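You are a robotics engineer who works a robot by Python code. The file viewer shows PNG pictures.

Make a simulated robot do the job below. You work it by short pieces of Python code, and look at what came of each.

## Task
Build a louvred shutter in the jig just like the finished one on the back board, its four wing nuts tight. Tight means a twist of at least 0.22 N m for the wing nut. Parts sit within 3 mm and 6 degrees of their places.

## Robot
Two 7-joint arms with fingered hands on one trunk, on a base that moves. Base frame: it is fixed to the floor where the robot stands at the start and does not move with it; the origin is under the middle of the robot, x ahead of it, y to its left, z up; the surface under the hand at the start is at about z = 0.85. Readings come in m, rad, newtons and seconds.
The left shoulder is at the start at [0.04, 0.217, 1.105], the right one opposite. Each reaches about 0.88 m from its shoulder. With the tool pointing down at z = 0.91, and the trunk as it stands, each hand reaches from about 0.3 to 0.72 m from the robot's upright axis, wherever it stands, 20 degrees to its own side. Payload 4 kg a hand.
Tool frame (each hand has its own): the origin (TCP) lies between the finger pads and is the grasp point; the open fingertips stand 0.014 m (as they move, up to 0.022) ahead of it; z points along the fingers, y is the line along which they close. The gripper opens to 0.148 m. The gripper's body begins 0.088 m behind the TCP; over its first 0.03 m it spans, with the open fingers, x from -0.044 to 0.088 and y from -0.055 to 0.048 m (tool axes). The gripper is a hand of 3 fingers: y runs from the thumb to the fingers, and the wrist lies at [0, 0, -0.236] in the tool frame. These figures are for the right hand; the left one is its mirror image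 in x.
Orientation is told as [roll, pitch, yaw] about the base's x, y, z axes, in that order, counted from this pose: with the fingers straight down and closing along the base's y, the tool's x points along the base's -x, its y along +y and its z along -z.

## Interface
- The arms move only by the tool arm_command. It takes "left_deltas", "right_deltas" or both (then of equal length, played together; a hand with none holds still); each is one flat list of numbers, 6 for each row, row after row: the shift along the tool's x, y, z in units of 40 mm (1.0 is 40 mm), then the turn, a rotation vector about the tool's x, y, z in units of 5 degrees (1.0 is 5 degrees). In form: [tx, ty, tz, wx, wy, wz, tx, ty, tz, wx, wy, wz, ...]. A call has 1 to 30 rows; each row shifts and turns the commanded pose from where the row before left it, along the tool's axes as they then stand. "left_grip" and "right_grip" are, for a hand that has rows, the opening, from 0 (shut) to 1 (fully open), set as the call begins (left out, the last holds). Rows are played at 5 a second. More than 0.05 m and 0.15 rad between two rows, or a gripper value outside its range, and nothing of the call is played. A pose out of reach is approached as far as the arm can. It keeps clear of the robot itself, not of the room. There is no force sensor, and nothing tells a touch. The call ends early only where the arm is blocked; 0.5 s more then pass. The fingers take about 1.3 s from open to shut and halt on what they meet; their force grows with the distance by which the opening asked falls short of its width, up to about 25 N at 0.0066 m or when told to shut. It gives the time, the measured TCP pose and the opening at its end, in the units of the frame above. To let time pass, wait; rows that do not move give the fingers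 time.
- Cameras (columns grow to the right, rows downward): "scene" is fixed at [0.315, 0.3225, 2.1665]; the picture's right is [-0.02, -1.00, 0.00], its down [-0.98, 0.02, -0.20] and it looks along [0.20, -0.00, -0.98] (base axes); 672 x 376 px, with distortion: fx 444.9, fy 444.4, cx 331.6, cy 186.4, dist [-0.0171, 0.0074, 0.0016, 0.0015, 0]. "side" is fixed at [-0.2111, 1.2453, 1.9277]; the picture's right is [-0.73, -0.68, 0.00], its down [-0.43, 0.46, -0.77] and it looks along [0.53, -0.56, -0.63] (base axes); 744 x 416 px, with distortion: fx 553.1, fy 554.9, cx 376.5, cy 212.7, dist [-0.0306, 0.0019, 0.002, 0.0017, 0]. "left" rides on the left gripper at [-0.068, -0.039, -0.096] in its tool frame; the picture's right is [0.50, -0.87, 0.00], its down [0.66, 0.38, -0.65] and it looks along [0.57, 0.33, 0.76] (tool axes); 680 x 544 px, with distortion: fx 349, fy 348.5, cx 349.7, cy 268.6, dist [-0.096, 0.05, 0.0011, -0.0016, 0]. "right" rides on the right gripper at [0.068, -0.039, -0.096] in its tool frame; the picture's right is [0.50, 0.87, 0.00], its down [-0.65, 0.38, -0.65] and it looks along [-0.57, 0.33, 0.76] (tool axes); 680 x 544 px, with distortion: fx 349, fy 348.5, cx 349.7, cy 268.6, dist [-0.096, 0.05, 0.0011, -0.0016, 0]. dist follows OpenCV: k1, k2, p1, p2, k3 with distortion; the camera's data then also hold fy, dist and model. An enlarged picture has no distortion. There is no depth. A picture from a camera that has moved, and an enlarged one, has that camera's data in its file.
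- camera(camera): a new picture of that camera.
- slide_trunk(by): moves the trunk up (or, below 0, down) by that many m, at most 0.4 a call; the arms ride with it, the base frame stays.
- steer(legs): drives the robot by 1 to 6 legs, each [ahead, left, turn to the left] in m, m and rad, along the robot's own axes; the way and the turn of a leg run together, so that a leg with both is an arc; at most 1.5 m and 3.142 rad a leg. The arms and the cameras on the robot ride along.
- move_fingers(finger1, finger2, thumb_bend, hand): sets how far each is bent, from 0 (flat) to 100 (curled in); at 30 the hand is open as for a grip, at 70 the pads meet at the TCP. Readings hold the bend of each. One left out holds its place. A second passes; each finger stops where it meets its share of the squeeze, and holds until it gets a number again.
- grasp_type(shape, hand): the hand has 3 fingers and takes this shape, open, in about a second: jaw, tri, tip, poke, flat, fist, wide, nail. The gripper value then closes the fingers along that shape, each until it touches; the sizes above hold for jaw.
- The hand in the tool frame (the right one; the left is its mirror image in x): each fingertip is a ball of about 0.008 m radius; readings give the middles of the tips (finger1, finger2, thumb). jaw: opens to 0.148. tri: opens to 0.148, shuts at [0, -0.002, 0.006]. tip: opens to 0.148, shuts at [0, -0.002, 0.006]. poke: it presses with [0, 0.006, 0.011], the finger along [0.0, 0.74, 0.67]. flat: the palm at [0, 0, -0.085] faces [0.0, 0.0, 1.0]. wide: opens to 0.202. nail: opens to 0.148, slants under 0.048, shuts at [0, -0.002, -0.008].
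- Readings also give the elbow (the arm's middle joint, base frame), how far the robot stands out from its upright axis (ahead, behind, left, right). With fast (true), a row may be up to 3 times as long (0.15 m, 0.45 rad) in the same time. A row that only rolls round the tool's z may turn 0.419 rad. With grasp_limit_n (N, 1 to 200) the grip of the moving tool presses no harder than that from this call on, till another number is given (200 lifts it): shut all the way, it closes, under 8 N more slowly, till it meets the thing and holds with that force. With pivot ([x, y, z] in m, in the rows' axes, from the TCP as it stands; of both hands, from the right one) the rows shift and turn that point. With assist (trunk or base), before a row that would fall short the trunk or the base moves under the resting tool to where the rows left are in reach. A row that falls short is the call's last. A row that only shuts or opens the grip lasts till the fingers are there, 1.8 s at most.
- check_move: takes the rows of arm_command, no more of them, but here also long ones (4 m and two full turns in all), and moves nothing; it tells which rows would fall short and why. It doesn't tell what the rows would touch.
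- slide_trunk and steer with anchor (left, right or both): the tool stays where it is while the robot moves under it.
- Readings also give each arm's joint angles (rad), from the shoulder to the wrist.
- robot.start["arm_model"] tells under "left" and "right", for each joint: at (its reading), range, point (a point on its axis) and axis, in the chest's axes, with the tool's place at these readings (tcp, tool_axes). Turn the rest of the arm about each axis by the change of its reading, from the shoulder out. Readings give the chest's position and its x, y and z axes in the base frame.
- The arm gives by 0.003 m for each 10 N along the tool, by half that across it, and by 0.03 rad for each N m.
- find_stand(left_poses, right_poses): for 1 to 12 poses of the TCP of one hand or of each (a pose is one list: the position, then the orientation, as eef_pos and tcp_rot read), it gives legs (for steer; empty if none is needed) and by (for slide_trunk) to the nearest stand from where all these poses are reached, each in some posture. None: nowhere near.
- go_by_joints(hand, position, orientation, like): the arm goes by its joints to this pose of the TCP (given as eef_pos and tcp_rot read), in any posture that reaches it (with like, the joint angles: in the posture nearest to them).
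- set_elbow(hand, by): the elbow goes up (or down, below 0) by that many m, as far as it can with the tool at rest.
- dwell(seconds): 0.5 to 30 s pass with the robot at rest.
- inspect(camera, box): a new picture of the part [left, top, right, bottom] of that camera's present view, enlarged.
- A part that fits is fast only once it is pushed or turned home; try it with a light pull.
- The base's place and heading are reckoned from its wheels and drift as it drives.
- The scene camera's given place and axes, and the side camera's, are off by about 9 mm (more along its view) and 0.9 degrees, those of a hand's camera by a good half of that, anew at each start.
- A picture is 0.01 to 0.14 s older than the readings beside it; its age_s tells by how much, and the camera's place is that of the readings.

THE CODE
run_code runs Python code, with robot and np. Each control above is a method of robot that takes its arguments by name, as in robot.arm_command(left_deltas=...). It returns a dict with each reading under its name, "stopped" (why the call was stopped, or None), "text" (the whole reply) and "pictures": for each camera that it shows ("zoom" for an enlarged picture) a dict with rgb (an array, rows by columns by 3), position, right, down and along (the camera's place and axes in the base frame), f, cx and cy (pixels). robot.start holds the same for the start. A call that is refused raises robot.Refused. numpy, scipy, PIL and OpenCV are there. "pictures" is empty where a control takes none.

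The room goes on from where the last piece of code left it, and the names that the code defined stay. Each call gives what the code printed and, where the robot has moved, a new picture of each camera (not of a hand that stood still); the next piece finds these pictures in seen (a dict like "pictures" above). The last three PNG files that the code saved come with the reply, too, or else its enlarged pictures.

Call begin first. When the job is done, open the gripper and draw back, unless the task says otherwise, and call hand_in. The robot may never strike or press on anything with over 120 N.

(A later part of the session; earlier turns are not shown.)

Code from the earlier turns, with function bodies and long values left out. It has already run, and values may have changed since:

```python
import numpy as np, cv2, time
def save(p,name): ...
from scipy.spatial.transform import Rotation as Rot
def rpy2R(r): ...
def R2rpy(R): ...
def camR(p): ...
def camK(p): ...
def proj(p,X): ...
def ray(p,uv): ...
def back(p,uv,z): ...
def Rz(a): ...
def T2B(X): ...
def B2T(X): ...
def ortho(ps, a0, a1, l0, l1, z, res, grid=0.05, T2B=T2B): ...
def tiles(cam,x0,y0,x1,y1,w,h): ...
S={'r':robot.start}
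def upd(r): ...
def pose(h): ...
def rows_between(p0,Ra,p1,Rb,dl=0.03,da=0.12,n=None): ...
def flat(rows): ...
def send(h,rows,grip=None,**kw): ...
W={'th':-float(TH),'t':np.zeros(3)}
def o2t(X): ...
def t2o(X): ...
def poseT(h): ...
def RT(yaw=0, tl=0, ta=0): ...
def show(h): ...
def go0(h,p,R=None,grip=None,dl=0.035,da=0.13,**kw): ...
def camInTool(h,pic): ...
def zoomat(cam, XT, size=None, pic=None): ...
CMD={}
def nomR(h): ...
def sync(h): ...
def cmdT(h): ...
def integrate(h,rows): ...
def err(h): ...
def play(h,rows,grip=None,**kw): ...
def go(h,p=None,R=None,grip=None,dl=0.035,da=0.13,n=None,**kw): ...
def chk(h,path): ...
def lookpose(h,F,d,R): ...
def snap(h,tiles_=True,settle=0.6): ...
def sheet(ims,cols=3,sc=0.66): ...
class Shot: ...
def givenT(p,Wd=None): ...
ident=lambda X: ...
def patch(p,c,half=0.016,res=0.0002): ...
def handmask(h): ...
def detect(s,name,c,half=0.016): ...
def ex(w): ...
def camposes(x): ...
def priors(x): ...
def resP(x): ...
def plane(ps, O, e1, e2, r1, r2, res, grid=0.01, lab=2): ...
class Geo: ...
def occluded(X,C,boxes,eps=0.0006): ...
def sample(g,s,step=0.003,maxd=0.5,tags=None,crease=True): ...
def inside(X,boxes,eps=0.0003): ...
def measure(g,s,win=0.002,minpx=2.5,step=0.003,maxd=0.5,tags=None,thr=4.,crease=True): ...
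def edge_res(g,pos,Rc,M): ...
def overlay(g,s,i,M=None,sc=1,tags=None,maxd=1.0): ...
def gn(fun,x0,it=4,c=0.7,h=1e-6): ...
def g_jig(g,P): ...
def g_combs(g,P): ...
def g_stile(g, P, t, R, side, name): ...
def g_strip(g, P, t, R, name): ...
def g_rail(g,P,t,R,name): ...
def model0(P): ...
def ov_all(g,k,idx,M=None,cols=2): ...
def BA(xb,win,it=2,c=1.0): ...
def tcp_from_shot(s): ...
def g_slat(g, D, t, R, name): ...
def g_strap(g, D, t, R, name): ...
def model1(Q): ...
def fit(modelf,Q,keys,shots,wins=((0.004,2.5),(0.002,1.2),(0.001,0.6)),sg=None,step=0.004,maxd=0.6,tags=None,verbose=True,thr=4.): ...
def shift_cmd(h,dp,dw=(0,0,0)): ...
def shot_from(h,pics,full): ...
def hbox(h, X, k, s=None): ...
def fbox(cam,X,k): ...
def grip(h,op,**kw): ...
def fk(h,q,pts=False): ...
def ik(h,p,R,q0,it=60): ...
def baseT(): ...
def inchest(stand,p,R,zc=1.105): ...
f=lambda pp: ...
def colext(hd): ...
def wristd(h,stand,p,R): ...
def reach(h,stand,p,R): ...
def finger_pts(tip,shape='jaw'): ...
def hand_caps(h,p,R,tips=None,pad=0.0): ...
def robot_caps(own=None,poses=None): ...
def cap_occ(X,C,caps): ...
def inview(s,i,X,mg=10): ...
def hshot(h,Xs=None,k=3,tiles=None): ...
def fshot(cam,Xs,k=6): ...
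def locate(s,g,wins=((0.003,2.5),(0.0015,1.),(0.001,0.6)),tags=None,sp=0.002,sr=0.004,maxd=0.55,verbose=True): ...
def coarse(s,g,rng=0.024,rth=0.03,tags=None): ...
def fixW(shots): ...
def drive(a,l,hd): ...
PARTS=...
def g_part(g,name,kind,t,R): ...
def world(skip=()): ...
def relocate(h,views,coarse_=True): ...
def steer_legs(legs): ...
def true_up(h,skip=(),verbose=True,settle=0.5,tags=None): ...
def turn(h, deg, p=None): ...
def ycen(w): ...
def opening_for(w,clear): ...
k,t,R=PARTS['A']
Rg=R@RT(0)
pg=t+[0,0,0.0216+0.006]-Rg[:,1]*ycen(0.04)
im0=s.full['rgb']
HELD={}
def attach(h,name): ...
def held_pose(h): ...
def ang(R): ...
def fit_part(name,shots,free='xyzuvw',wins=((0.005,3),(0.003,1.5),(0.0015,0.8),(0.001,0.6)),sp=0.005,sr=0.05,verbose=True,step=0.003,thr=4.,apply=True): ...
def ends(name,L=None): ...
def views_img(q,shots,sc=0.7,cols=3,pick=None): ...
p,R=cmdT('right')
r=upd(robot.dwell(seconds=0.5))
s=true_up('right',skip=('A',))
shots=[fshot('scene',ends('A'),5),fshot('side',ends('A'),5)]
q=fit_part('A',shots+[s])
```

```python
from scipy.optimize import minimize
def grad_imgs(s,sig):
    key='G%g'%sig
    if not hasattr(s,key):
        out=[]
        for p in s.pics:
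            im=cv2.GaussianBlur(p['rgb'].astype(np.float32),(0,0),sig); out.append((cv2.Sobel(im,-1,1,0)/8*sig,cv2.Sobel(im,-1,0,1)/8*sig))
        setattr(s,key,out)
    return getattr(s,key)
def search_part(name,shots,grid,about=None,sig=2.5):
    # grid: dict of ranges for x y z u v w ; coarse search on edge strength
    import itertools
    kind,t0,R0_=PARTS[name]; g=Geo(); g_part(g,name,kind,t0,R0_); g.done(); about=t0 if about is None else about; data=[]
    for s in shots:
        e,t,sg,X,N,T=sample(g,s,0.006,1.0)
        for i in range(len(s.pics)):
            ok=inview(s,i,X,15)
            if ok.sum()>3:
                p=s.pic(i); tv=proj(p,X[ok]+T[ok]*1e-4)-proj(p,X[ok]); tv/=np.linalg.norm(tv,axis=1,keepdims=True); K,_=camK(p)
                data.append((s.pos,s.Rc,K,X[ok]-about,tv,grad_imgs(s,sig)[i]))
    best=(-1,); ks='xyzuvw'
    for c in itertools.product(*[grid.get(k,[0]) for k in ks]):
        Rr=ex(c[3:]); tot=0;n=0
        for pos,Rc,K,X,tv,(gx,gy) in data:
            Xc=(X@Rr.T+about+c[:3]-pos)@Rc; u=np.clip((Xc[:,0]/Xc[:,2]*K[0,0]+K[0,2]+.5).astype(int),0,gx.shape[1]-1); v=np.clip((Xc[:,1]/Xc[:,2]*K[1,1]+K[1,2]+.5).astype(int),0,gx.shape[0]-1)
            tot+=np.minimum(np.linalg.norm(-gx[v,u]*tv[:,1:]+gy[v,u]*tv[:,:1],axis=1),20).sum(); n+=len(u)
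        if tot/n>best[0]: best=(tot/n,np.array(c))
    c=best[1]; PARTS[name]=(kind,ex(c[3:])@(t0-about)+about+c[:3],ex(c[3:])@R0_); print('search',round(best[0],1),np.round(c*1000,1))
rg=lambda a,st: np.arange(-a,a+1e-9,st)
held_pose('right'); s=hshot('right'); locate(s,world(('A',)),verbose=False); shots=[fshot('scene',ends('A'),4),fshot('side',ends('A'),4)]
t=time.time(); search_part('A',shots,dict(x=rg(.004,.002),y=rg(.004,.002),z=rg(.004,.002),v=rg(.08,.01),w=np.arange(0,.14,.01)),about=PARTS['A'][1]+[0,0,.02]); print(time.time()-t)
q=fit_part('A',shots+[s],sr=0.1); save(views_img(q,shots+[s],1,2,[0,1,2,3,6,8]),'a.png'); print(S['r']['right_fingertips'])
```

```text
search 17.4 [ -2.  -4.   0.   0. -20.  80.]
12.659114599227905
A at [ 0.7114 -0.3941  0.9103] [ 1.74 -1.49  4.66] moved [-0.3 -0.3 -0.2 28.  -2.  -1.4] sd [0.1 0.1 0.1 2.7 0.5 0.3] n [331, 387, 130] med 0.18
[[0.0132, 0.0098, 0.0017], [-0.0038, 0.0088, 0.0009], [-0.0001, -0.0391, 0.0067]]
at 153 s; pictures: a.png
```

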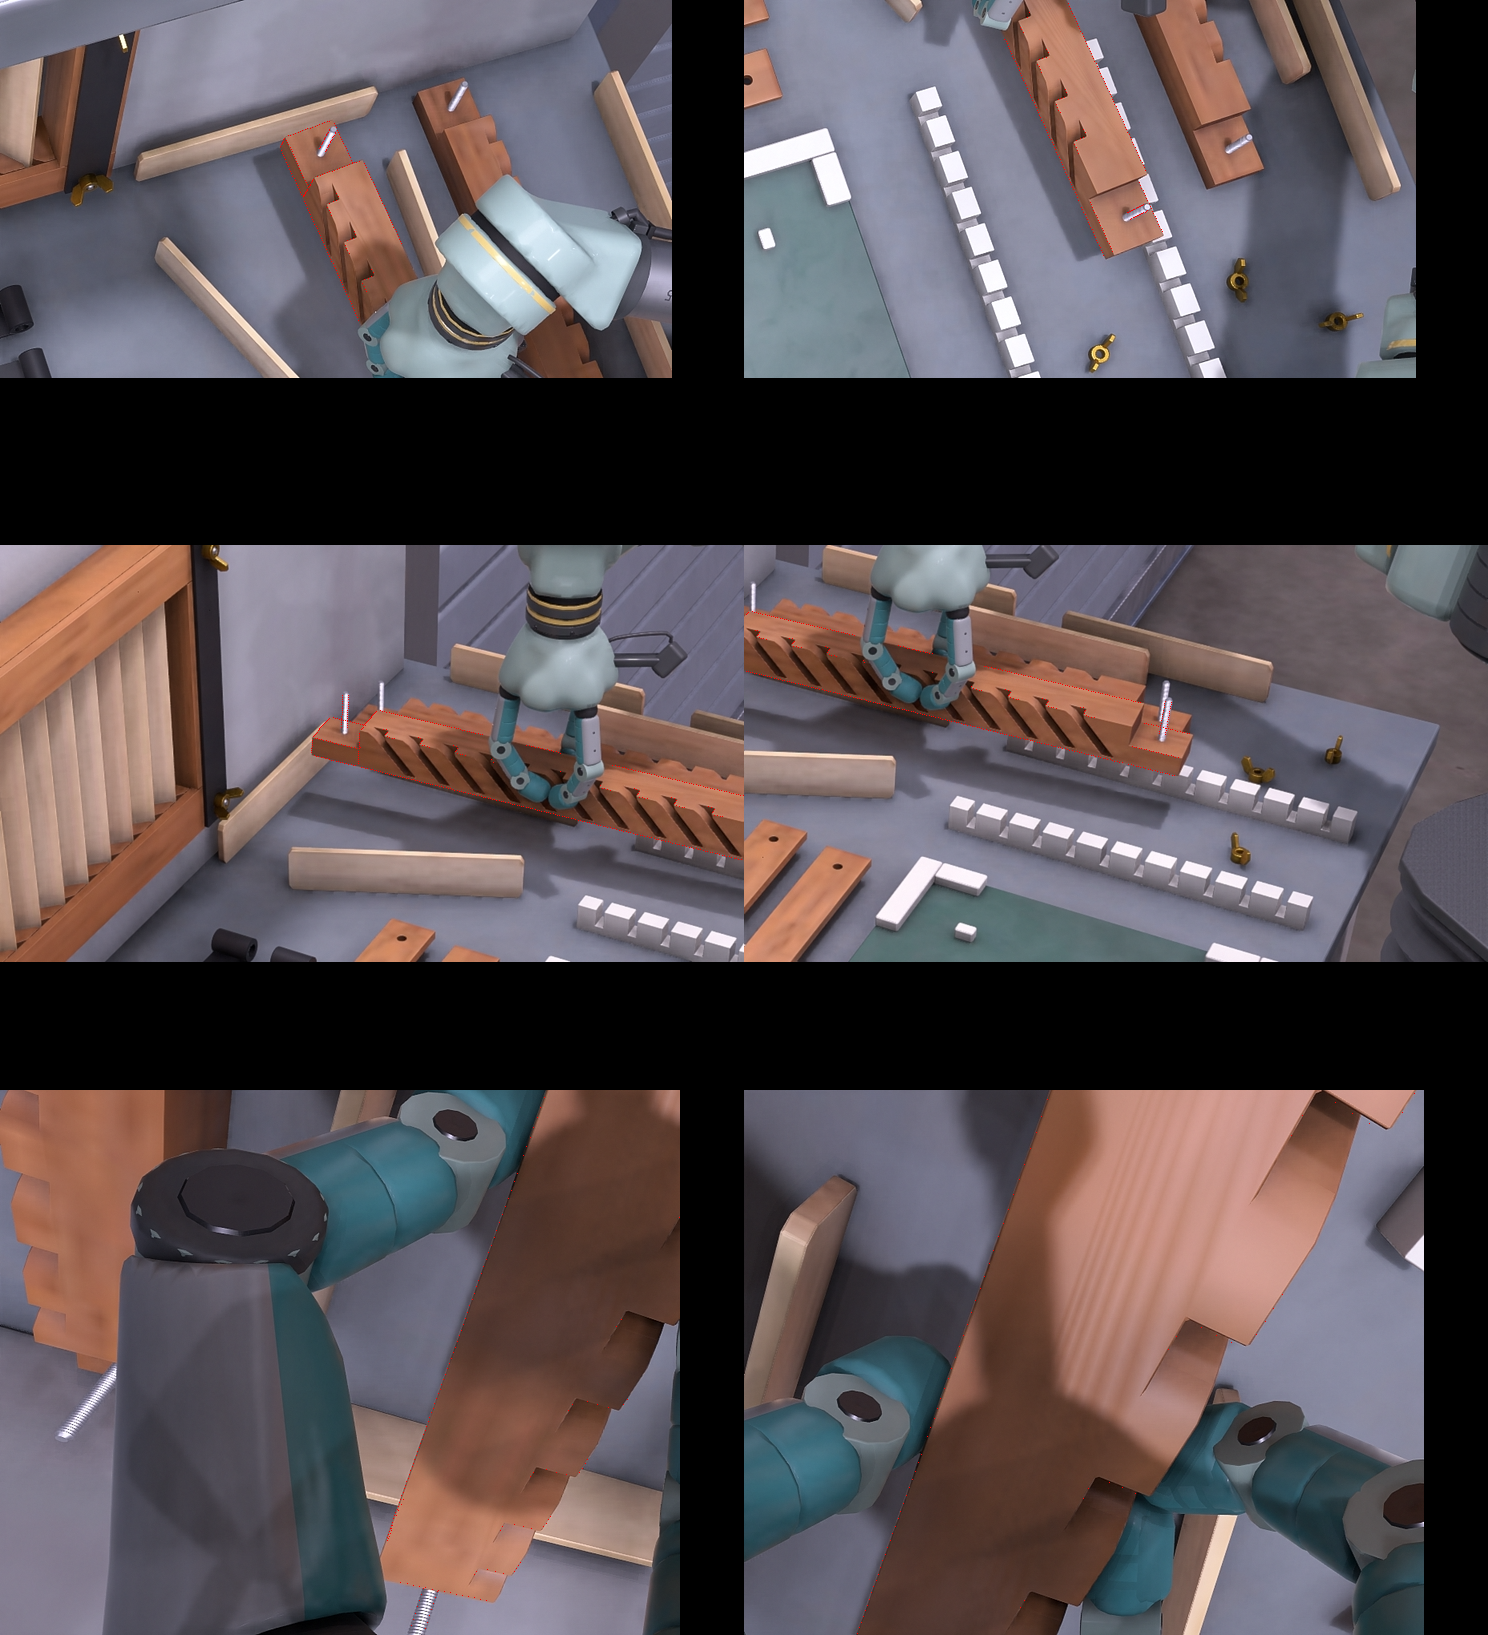

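```python
def tcp_for(h,t,R):
    name,tp,Rp=HELD[h]; Rt=R@Rp.T; return np.array(t)-Rt@tp,Rt
def carry(h,t,R,**kw):
    p,Rt=tcp_for(h,t,R); r=go(h,p,Rt,**kw); held_pose(h); return r
def see_held(h,cams=('scene','side'),k=5,own=True,other=None,show_=None,search=None,settle=0.5,**kw):
    name=HELD[h][0]
    if settle: upd(robot.dwell(seconds=settle))
    held_pose(h); shots=[fshot(c,ends(name),k) for c in cams]
    if search: search_part(name,shots,search)
    if own:
        s=hshot(h); locate(s,world((name,)),sp=0.001,sr=0.0015,verbose=False); shots.append(s)
    if other: shots+=other
    q=fit_part(name,shots,**kw); attach(h,name); q['shots']=shots; return q
attach('right','A')
tA=np.array([0.7144,-0.3901,0.85])
carry('right',tA+[0,0,0.045],np.eye(3),dl=0.01,da=0.02); q=see_held('right')
carry('right',tA+[0,0,0.012],np.eye(3),dl=0.008,da=0.02); q=see_held('right')
carry('right',tA+[0,0,0.0],np.eye(3),dl=0.004,da=0.02); q=see_held('right'); print(S['r']['right_fingertips'])
```

```text
A at [ 0.7149 -0.3903  0.8942] [-0.28  0.03  0.12] moved [ 0.5 -0.2 -0.8 -4.9  0.6  2. ] sd [0.1 0.1 0.1 2.3 0.4 0.3] n [299, 407, 125] med 0.17
A at [ 0.7146 -0.3907  0.863 ] [ 0.22  0.02 -0.03] moved [ 0.2 -0.6  1.   3.8  0.4 -0.4] sd [0.1 0.1 0.  2.1 0.4 0.3] n [301, 409, 127] med 0.15
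A at [ 0.7141 -0.3898  0.8499] [ 0.05 -0.02 -0.08] moved [-0.3  0.3 -0.1  0.9 -0.4 -1.3] sd [0.1 0.1 0.1 2.1 0.4 0.3] n [297, 398, 130] med 0.15
[[0.0132, 0.0098, 0.0017], [-0.0038, 0.0088, 0.0009], [-0.0001, -0.0391, 0.0067]]
at 158 s; pictures: scene, right, side, 477_zoom.png, 478_zoom.png, 479_zoom.png
```

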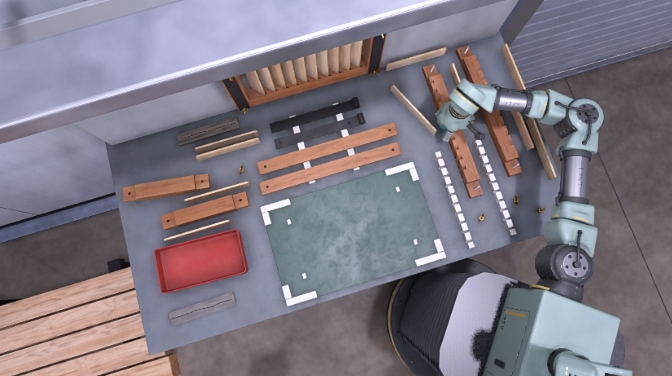

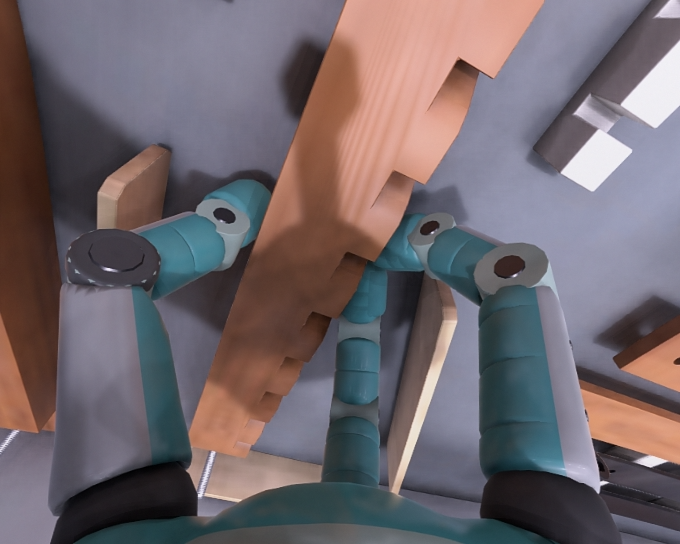

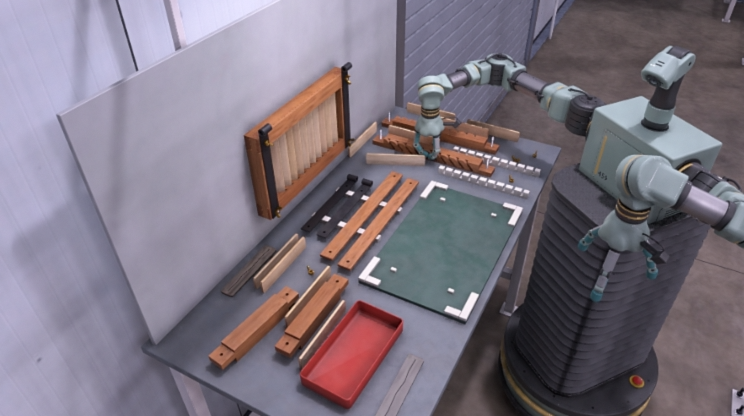

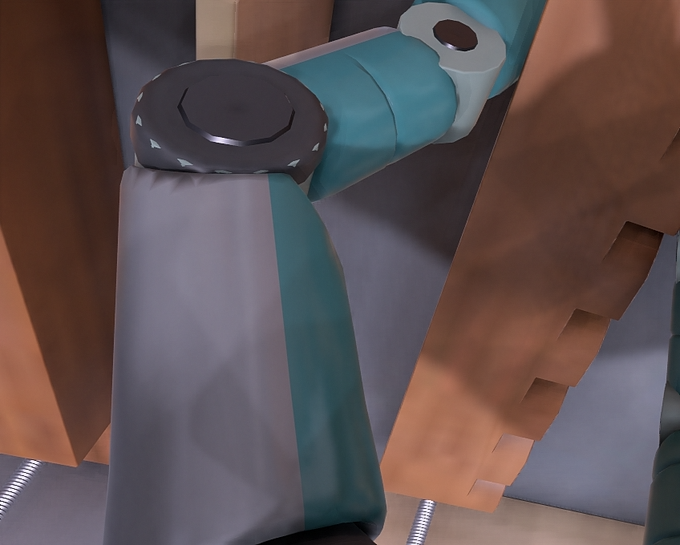

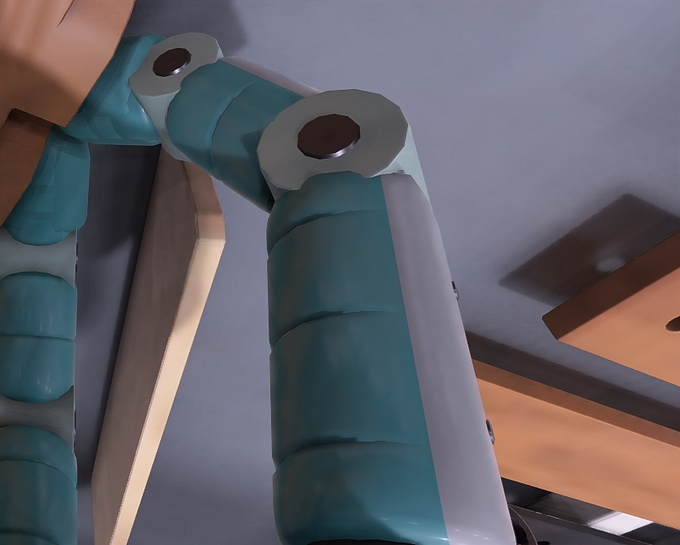

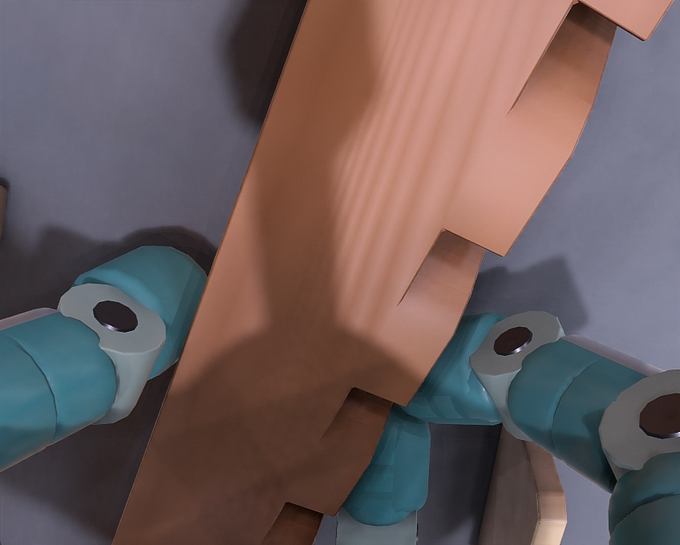

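```python
def bend(r): return float(30+(0.082-r)/0.001855)
def fingers(h,rf=None,rt=None,verbose=True):
    a={}
    if rf is not None: a.update(finger1=bend(rf),finger2=bend(rf))
    if rt is not None: a['thumb_bend']=bend(rt)
    r=upd(robot.move_fingers(hand=h,**a))
    if verbose: print('tips',np.round(np.array(r[h+'_fingertips'])*1000,1).tolist(),r[h+'_bend'])
    return r
grip('right',0.068); del HELD['right']; print(S['r']['right_fingertips'])
shots=[fshot(c,ends('A'),5) for c in('scene','side')]; q=fit_part('A',shots,'xyw')
k,t,R=PARTS['A']; Rg=R@RT(0); pg=t+[0,0,0.0216+0.006]-Rg[:,1]*ycen(0.04)
go('right',pg,Rg,da=0.03); s=true_up('right',skip=('A',)); go('right',pg,Rg)
fingers('right',0.0372,0.039); fingers('right',None,0.025); upd(robot.dwell(seconds=1)); print(S['r']['right_fingertips'])
attach('right','A'); carry('right',t+[0,0,0.015],R,dl=0.005); q=see_held('right'); print(S['r']['right_fingertips'])
upd(robot.dwell(seconds=3)); q=see_held('right'); print(S['r']['right_fingertips'])
save(q['shots'][2].full,'a.png')
```

```text
[[0.0363, 0.0205, 0.0061], [-0.0359, 0.0205, 0.0055], [0.0, -0.0423, 0.0058]]
A at [ 0.7138 -0.3893  0.8499] [ 0.05 -0.02 -0.1 ] moved [-0.3  0.5  0.   0.   0.  -0.4] sd [0.1 0.  0.3] n [287, 383] med 0.11
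true-cmd [ 0.5 -0.3 -0.6 -1.4  5.   5.5] n 257 med 0.35 inl 0.80 sd [0.1 0.2 0.1 0.8 0.6 0.6]
tips [[32.8, 18.3, 6.3], [-33.0, 19.6, 6.4], [0.0, -39.2, 5.5]] [54.0, 54.0, 53.0]
tips [[33.5, 23.2, 6.4], [-33.0, 21.3, 5.8], [0.1, -27.7, 7.5]] [53.0, 53.0, 60.0]
[[0.0329, 0.0214, 0.0072], [-0.033, 0.0213, 0.0058], [-0.0003, -0.0289, 0.0058]]
A at [ 0.7155 -0.3891  0.8612] [-0.94 -0.97  0.65] moved [  1.7   0.2  -3.7 -17.1 -16.7  13. ] sd [0.1 0.2 0.1 4.  0.6 0.7] n [145, 401, 8] med 0.26
[[0.0329, 0.0214, 0.0072], [-0.0332, 0.0213, 0.0064], [-0.0003, -0.0289, 0.0058]]
A at [ 0.7136 -0.3836  0.8649] [-0.31 -0.6   0.07] moved [ -1.9   5.5   3.7  11.    6.5 -10. ] sd [0.1 0.1 0.  2.5 0.4 0.3] n [286, 413, 53] med 0.13
[[0.0329, 0.0214, 0.0072], [-0.0332, 0.0213, 0.0064], [-0.0003, -0.0289, 0.0058]]
at 170 s; pictures: scene, right, side, a.png
```

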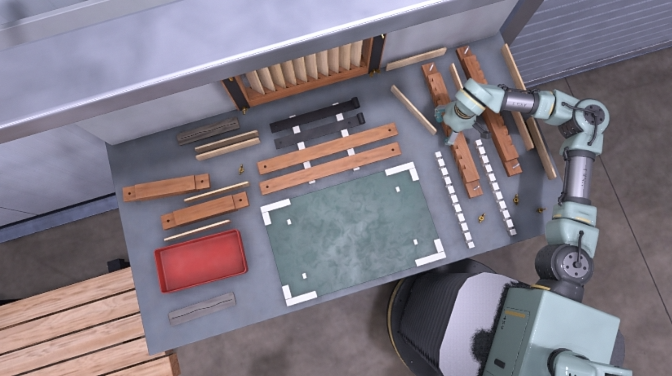

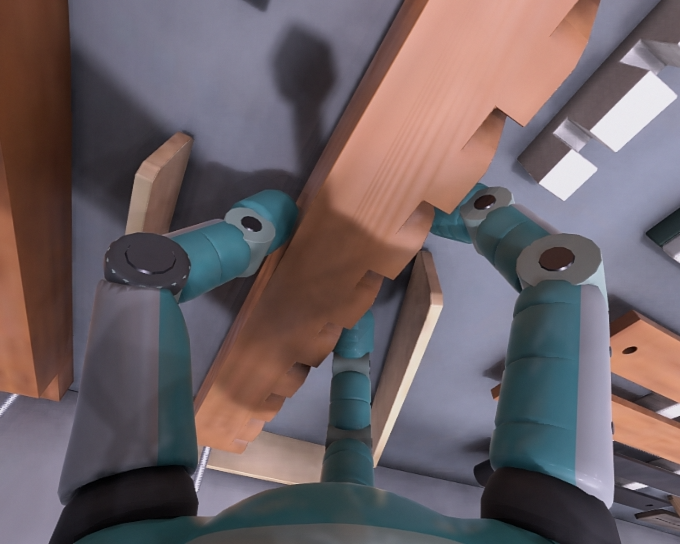

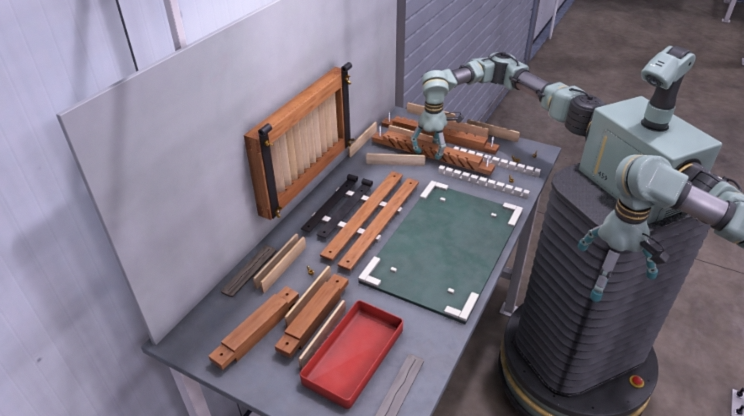

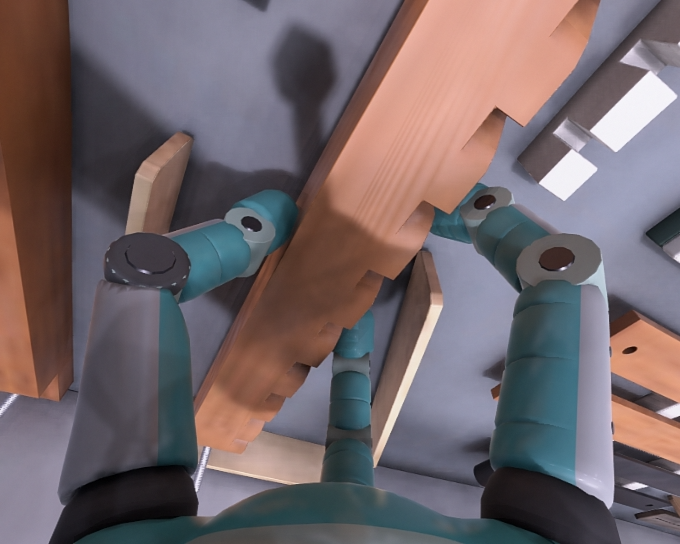

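```python
q=see_held('right',settle=0)
k,t,R=PARTS['A']; carry('right',[t[0],t[1],0.97],np.eye(3),dl=0.02)
go('right',[0.6,-0.25,1.0],dl=0.025); turn('right',270); show('right')
ZJ=0.8618; RA=Rz(-np.pi/2); tA=np.array([0.39,0,ZJ])
carry('right',tA+[0,0,0.1],RA,dl=0.025); carry('right',tA+[0,0,0.03],RA,dl=0.02); q=see_held('right'); print(S['r']['right_fingertips']); show('right')
save(views_img(q,q['shots'],1,2,[0,1,2,3]),'a.png')
```

```text
A at [ 0.7136 -0.3836  0.8649] [-0.28 -0.6   0.05] moved [-0.   0.  -0.   0.5  0.1 -0.3] sd [0.1 0.1 0.  2.5 0.4 0.3] n [287, 418, 57] med 0.13
right [ 0.5997 -0.2476  0.9989] [  0.23   0.63 -90.52] q [2.164, 1.176, -1.88, 1.988, -1.991, 2.089, -2.136] op 0.0446
A at [0.3916 0.0011 0.8905] [-3.000e-02 -8.000e-02 -9.017e+01] moved [ 1.6  1.1 -1.3 -1.5  0.4 -3. ] sd [0.1 0.1 0.1 0.5 4.  0.3] n [163, 109, 56] med 0.23
[[0.0329, 0.0214, 0.0072], [-0.0327, 0.0212, 0.0057], [-0.0003, -0.0289, 0.0058]]
right [0.3965 0.0013 0.9186] [  0.34   0.52 -90.69] q [1.785, 0.368, -1.709, 1.772, -1.951, 1.773, -1.389] op 0.0445
at 188 s; pictures: scene, right, side, a.png
```

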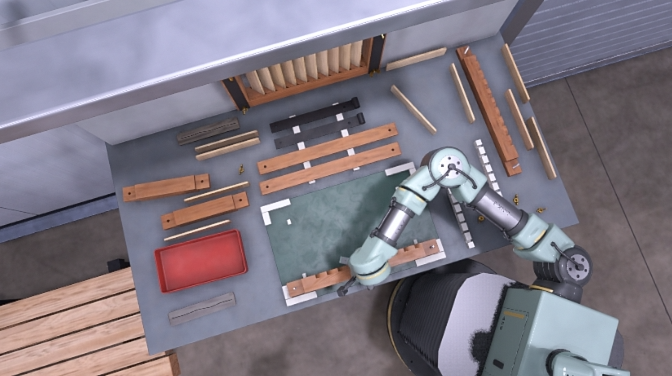

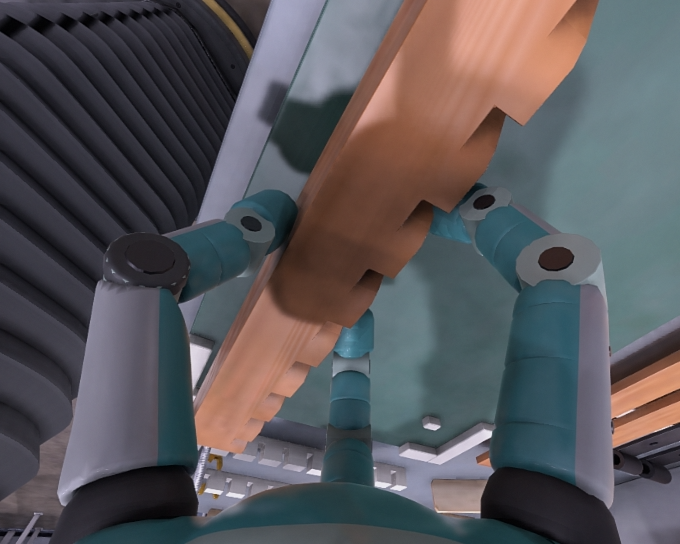

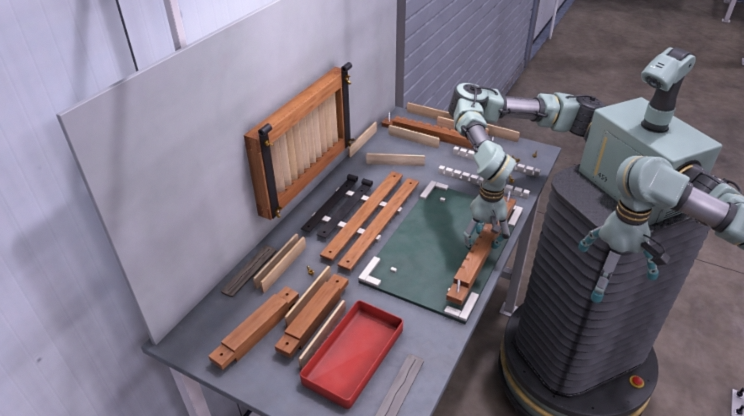

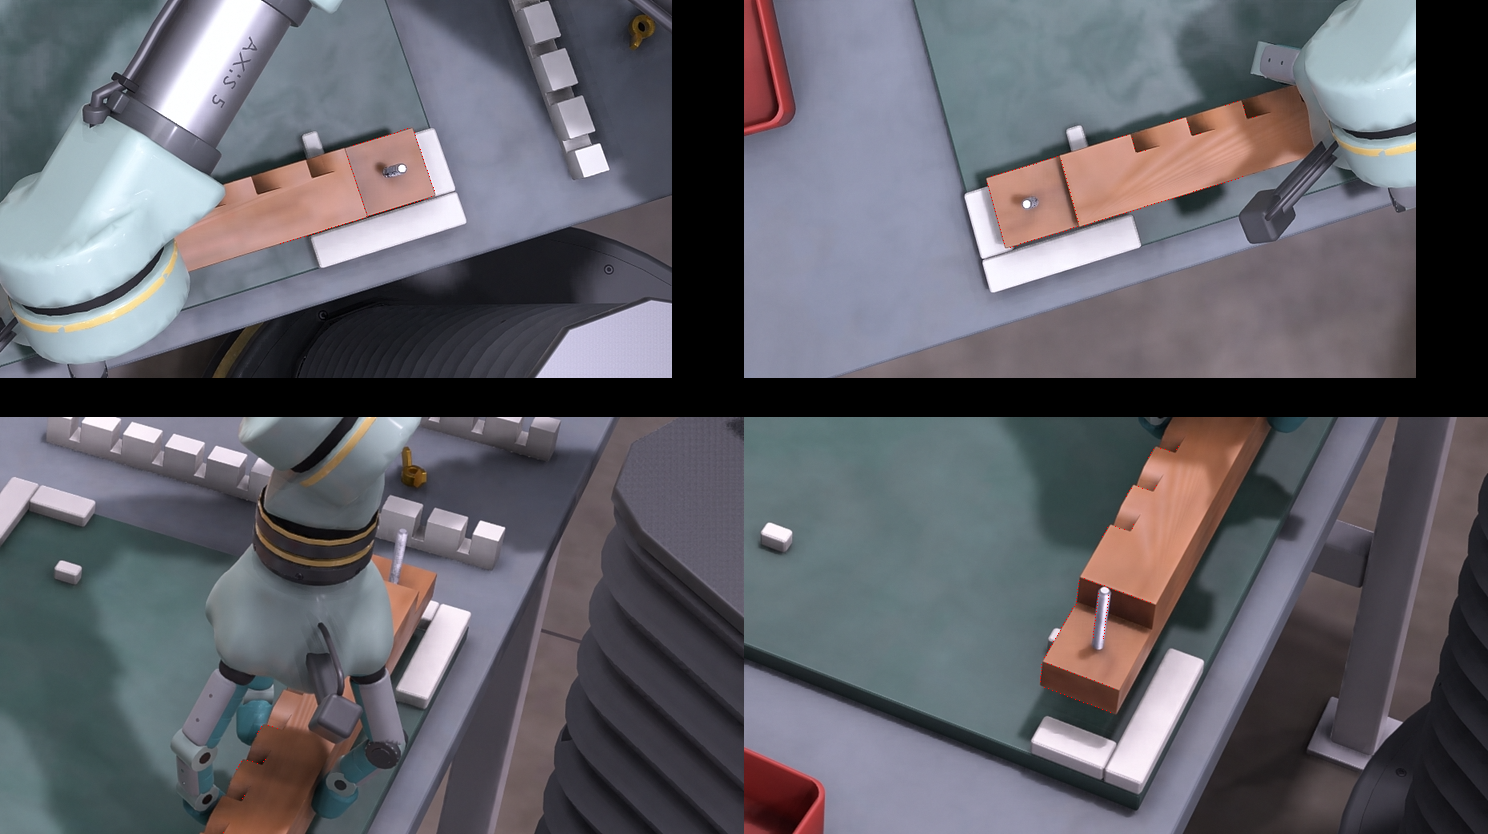

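```python
carry('right',tA+[0,0,0.014],RA,dl=0.008,da=0.02); q=see_held('right')
carry('right',tA+[0,0,0.013],RA,dl=0.008,da=0.02); q=see_held('right')
e=q['t']-tA; 
if np.abs(e[:2]).max()<0.0006 and abs(ang(q['R'])[2]+90)<0.12:
    carry('right',tA+[0,0,0.005],RA,dl=0.003); q=see_held('right')
    carry('right',tA+[0,0,-0.0003],RA,dl=0.003); q=see_held('right')
save(views_img(q,q['shots'],1,2,[0,1,2,3]),'a.png')
```

```text
A at [3.904e-01 2.000e-04 8.761e-01] [ 4.000e-02 -2.200e-01 -8.964e+01] moved [ 0.4  0.2  0.3 -3.9 -0.7  6.3] sd [0.1 0.1 0.1 0.5 4.3 0.3] n [159, 105, 49] med 0.23
A at [3.898e-01 1.000e-04 8.750e-01] [-1.000e-02  1.000e-01 -9.024e+01] moved [-0.2  0.1  0.2  1.8  0.1 -4.1] sd [0.1 0.1 0.1 0.6 4.3 0.3] n [161, 104, 49] med 0.25
at 190 s; pictures: scene, right, side, a.png
```

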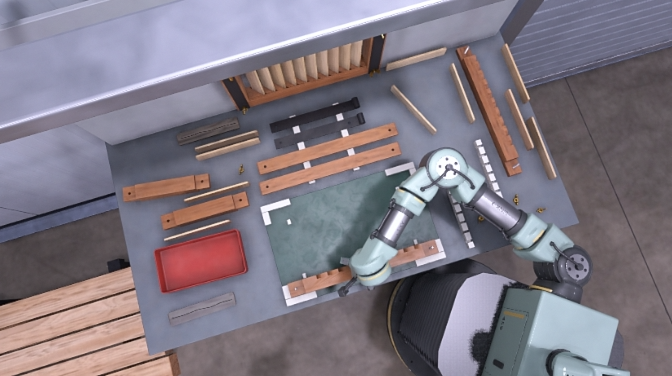

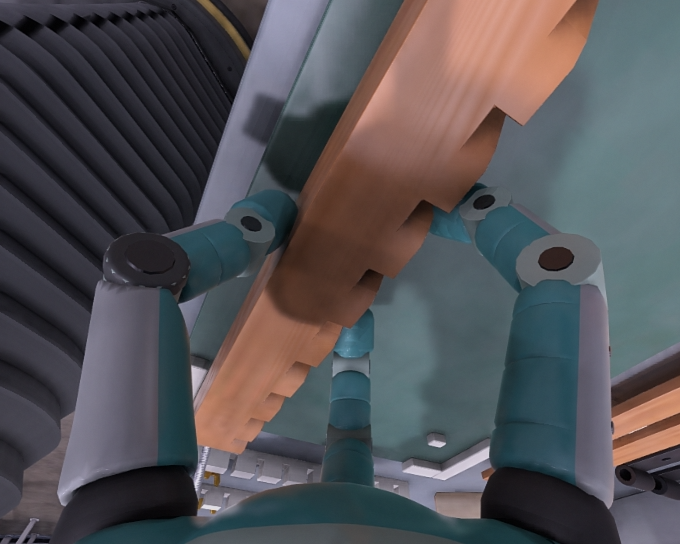

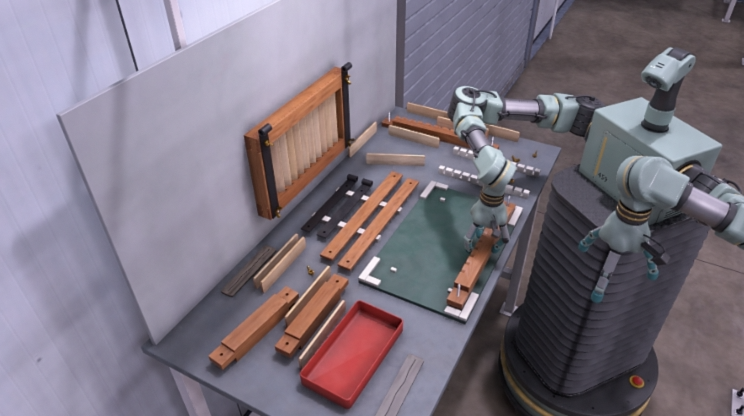

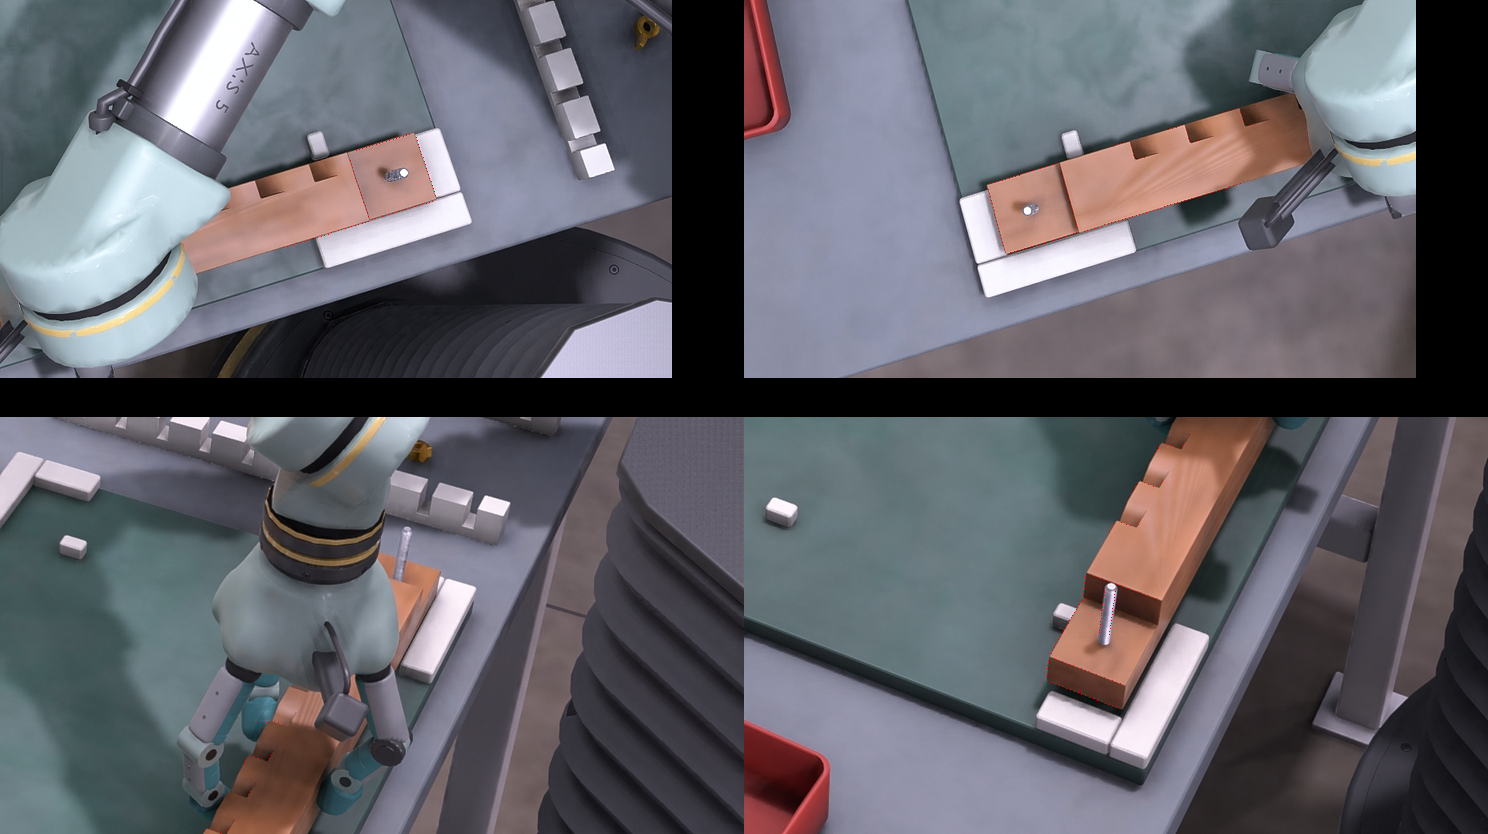

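```python
def nudge(h,t,R,gain=1.0,rgain=0.5,**kw):
    name=HELD[h][0]; k,t0,R0_=PARTS[name]; w=Rot.from_matrix(R@R0_.T).as_rotvec()
    return carry(h,t0+gain*(np.array(t)-t0),ex(rgain*w)@R0_,**kw)
def settle_on(h,t,R,tol=0.0005,rtol=(0.003,0.01,0.002),it=6,**kw):
    for i in range(it):
        k,t0,R0_=PARTS[HELD[h][0]]; w=Rot.from_matrix(R@R0_.T).as_rotvec(); e=np.array(t)-t0
        if i and np.abs(e[:2]).max()<tol and abs(e[2])<0.001 and (np.abs(w)<rtol).all(): return q,True
        nudge(h,t,R,0.8,0.4,dl=0.006); q=see_held(h,**kw)
    return q,False
q,ok=settle_on('right',tA+[0,0,0.013],RA); print(ok)
if ok:
    p,R=cmdT('right'); go('right',p-[0,0,0.008],dl=0.003); q=see_held('right')
save(views_img(q,q['shots'],1,2,[0,1,2,3]),'a.png')
```

```text
A at [3.897e-01 1.000e-04 8.750e-01] [-2.000e-02  1.100e-01 -9.023e+01] moved [-0.2  0.1  0.1  0.9  0.3 -1.6] sd [0.1 0.1 0.1 0.5 4.2 0.3] n [161, 104, 49] med 0.24
A at [ 3.905e-01 -5.000e-04  8.746e-01] [  0.16   0.14 -90.15] moved [ 0.6 -0.5 -0.2  1.2 -3.  -0.1] sd [0.1 0.1 0.1 0.5 4.2 0.3] n [161, 104, 48] med 0.23
A at [ 0.3903 -0.      0.8744] [ 2.000e-01  5.000e-02 -8.963e+01] moved [ 0.2  0.1 -0.4 -0.6 -1.8  8. ] sd [0.1 0.1 0.1 0.5 4.3 0.3] n [158, 104, 48] med 0.22
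A at [ 0.3902 -0.      0.8743] [ 1.200e-01  4.000e-02 -8.964e+01] moved [ 0.2 -0.  -0.4  0.3 -0.   2.4] sd [0.1 0.1 0.1 0.5 4.3 0.3] n [157, 104, 48] med 0.23
A at [ 3.891e-01 -1.000e-04  8.746e-01] [-3.000e-01 -3.000e-02 -9.007e+01] moved [-1.  -0.1 -0.1 -1.   6.4 -4.9] sd [0.1 0.1 0.1 0.5 4.3 0.3] n [160, 104, 48] med 0.28
A at [3.901e-01 1.000e-04 8.740e-01] [-1.000e-02  2.000e-02 -9.001e+01] moved [ 0.3  0.1 -0.8  0.6 -2.9  0.5] sd [0.1 0.1 0.1 0.5 4.2 0.3] n [160, 104, 50] med 0.25
False
at 196 s; pictures: scene, side, a.png
```

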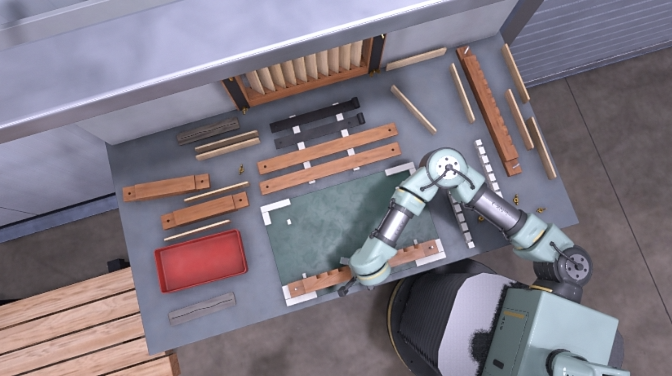

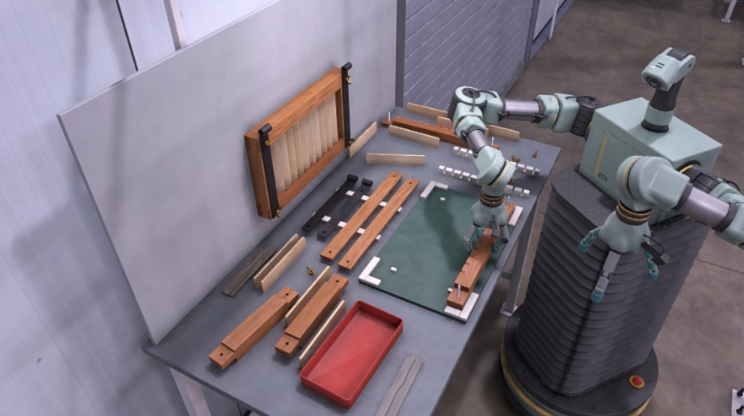

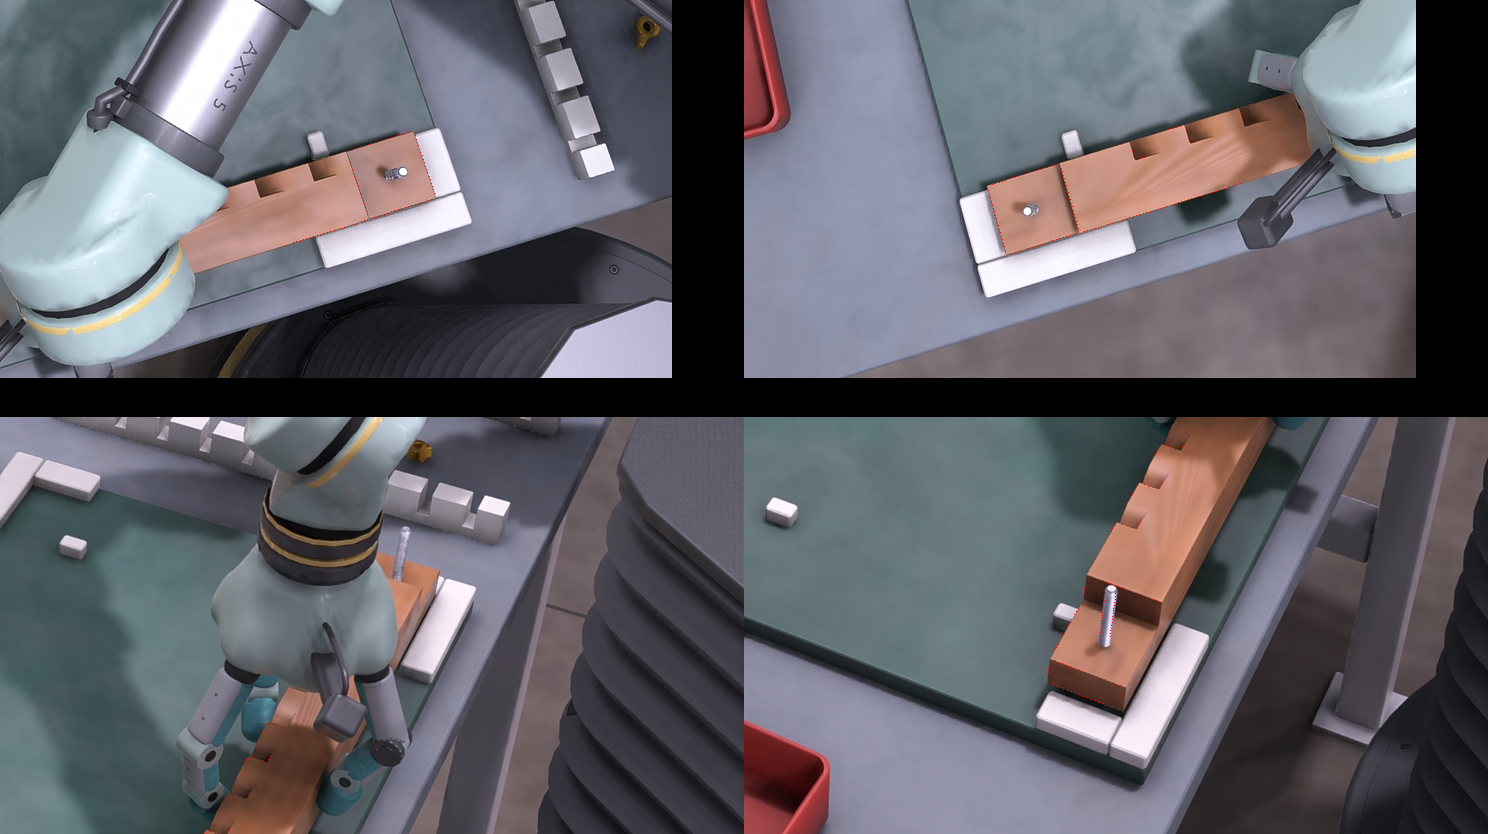

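```python
p,R=cmdT('right'); go('right',p-[0,0,0.007],dl=0.0035); q=see_held('right')
if q['t'][2]<ZJ+0.0075 and abs(ang(q['R'])[0])<0.5:
    p,R=cmdT('right'); go('right',p-[0,0,q['t'][2]-ZJ+0.0003],dl=0.003); q=see_held('right')
save(views_img(q,q['shots'],1,2,[0,1,2,3]),'a.png')
```

```text
A at [ 3.900e-01 -1.000e-04  8.675e-01] [-1.300e-01 -1.000e-02 -9.002e+01] moved [-0.1 -0.3  0.5 -0.5  2.  -0.2] sd [0.1 0.1 0.1 0.6 4.4 0.3] n [161, 92, 47] med 0.24
A at [3.902e-01 6.000e-04 8.623e-01] [ -0.28  -0.1  -90.03] moved [ 0.2  0.7  0.8 -1.5  2.7 -0.1] sd [0.1 0.1 0.1 0.5 4.3 0.3] n [161, 92, 48] med 0.30
at 198 s; pictures: scene, right, side, a.png
```

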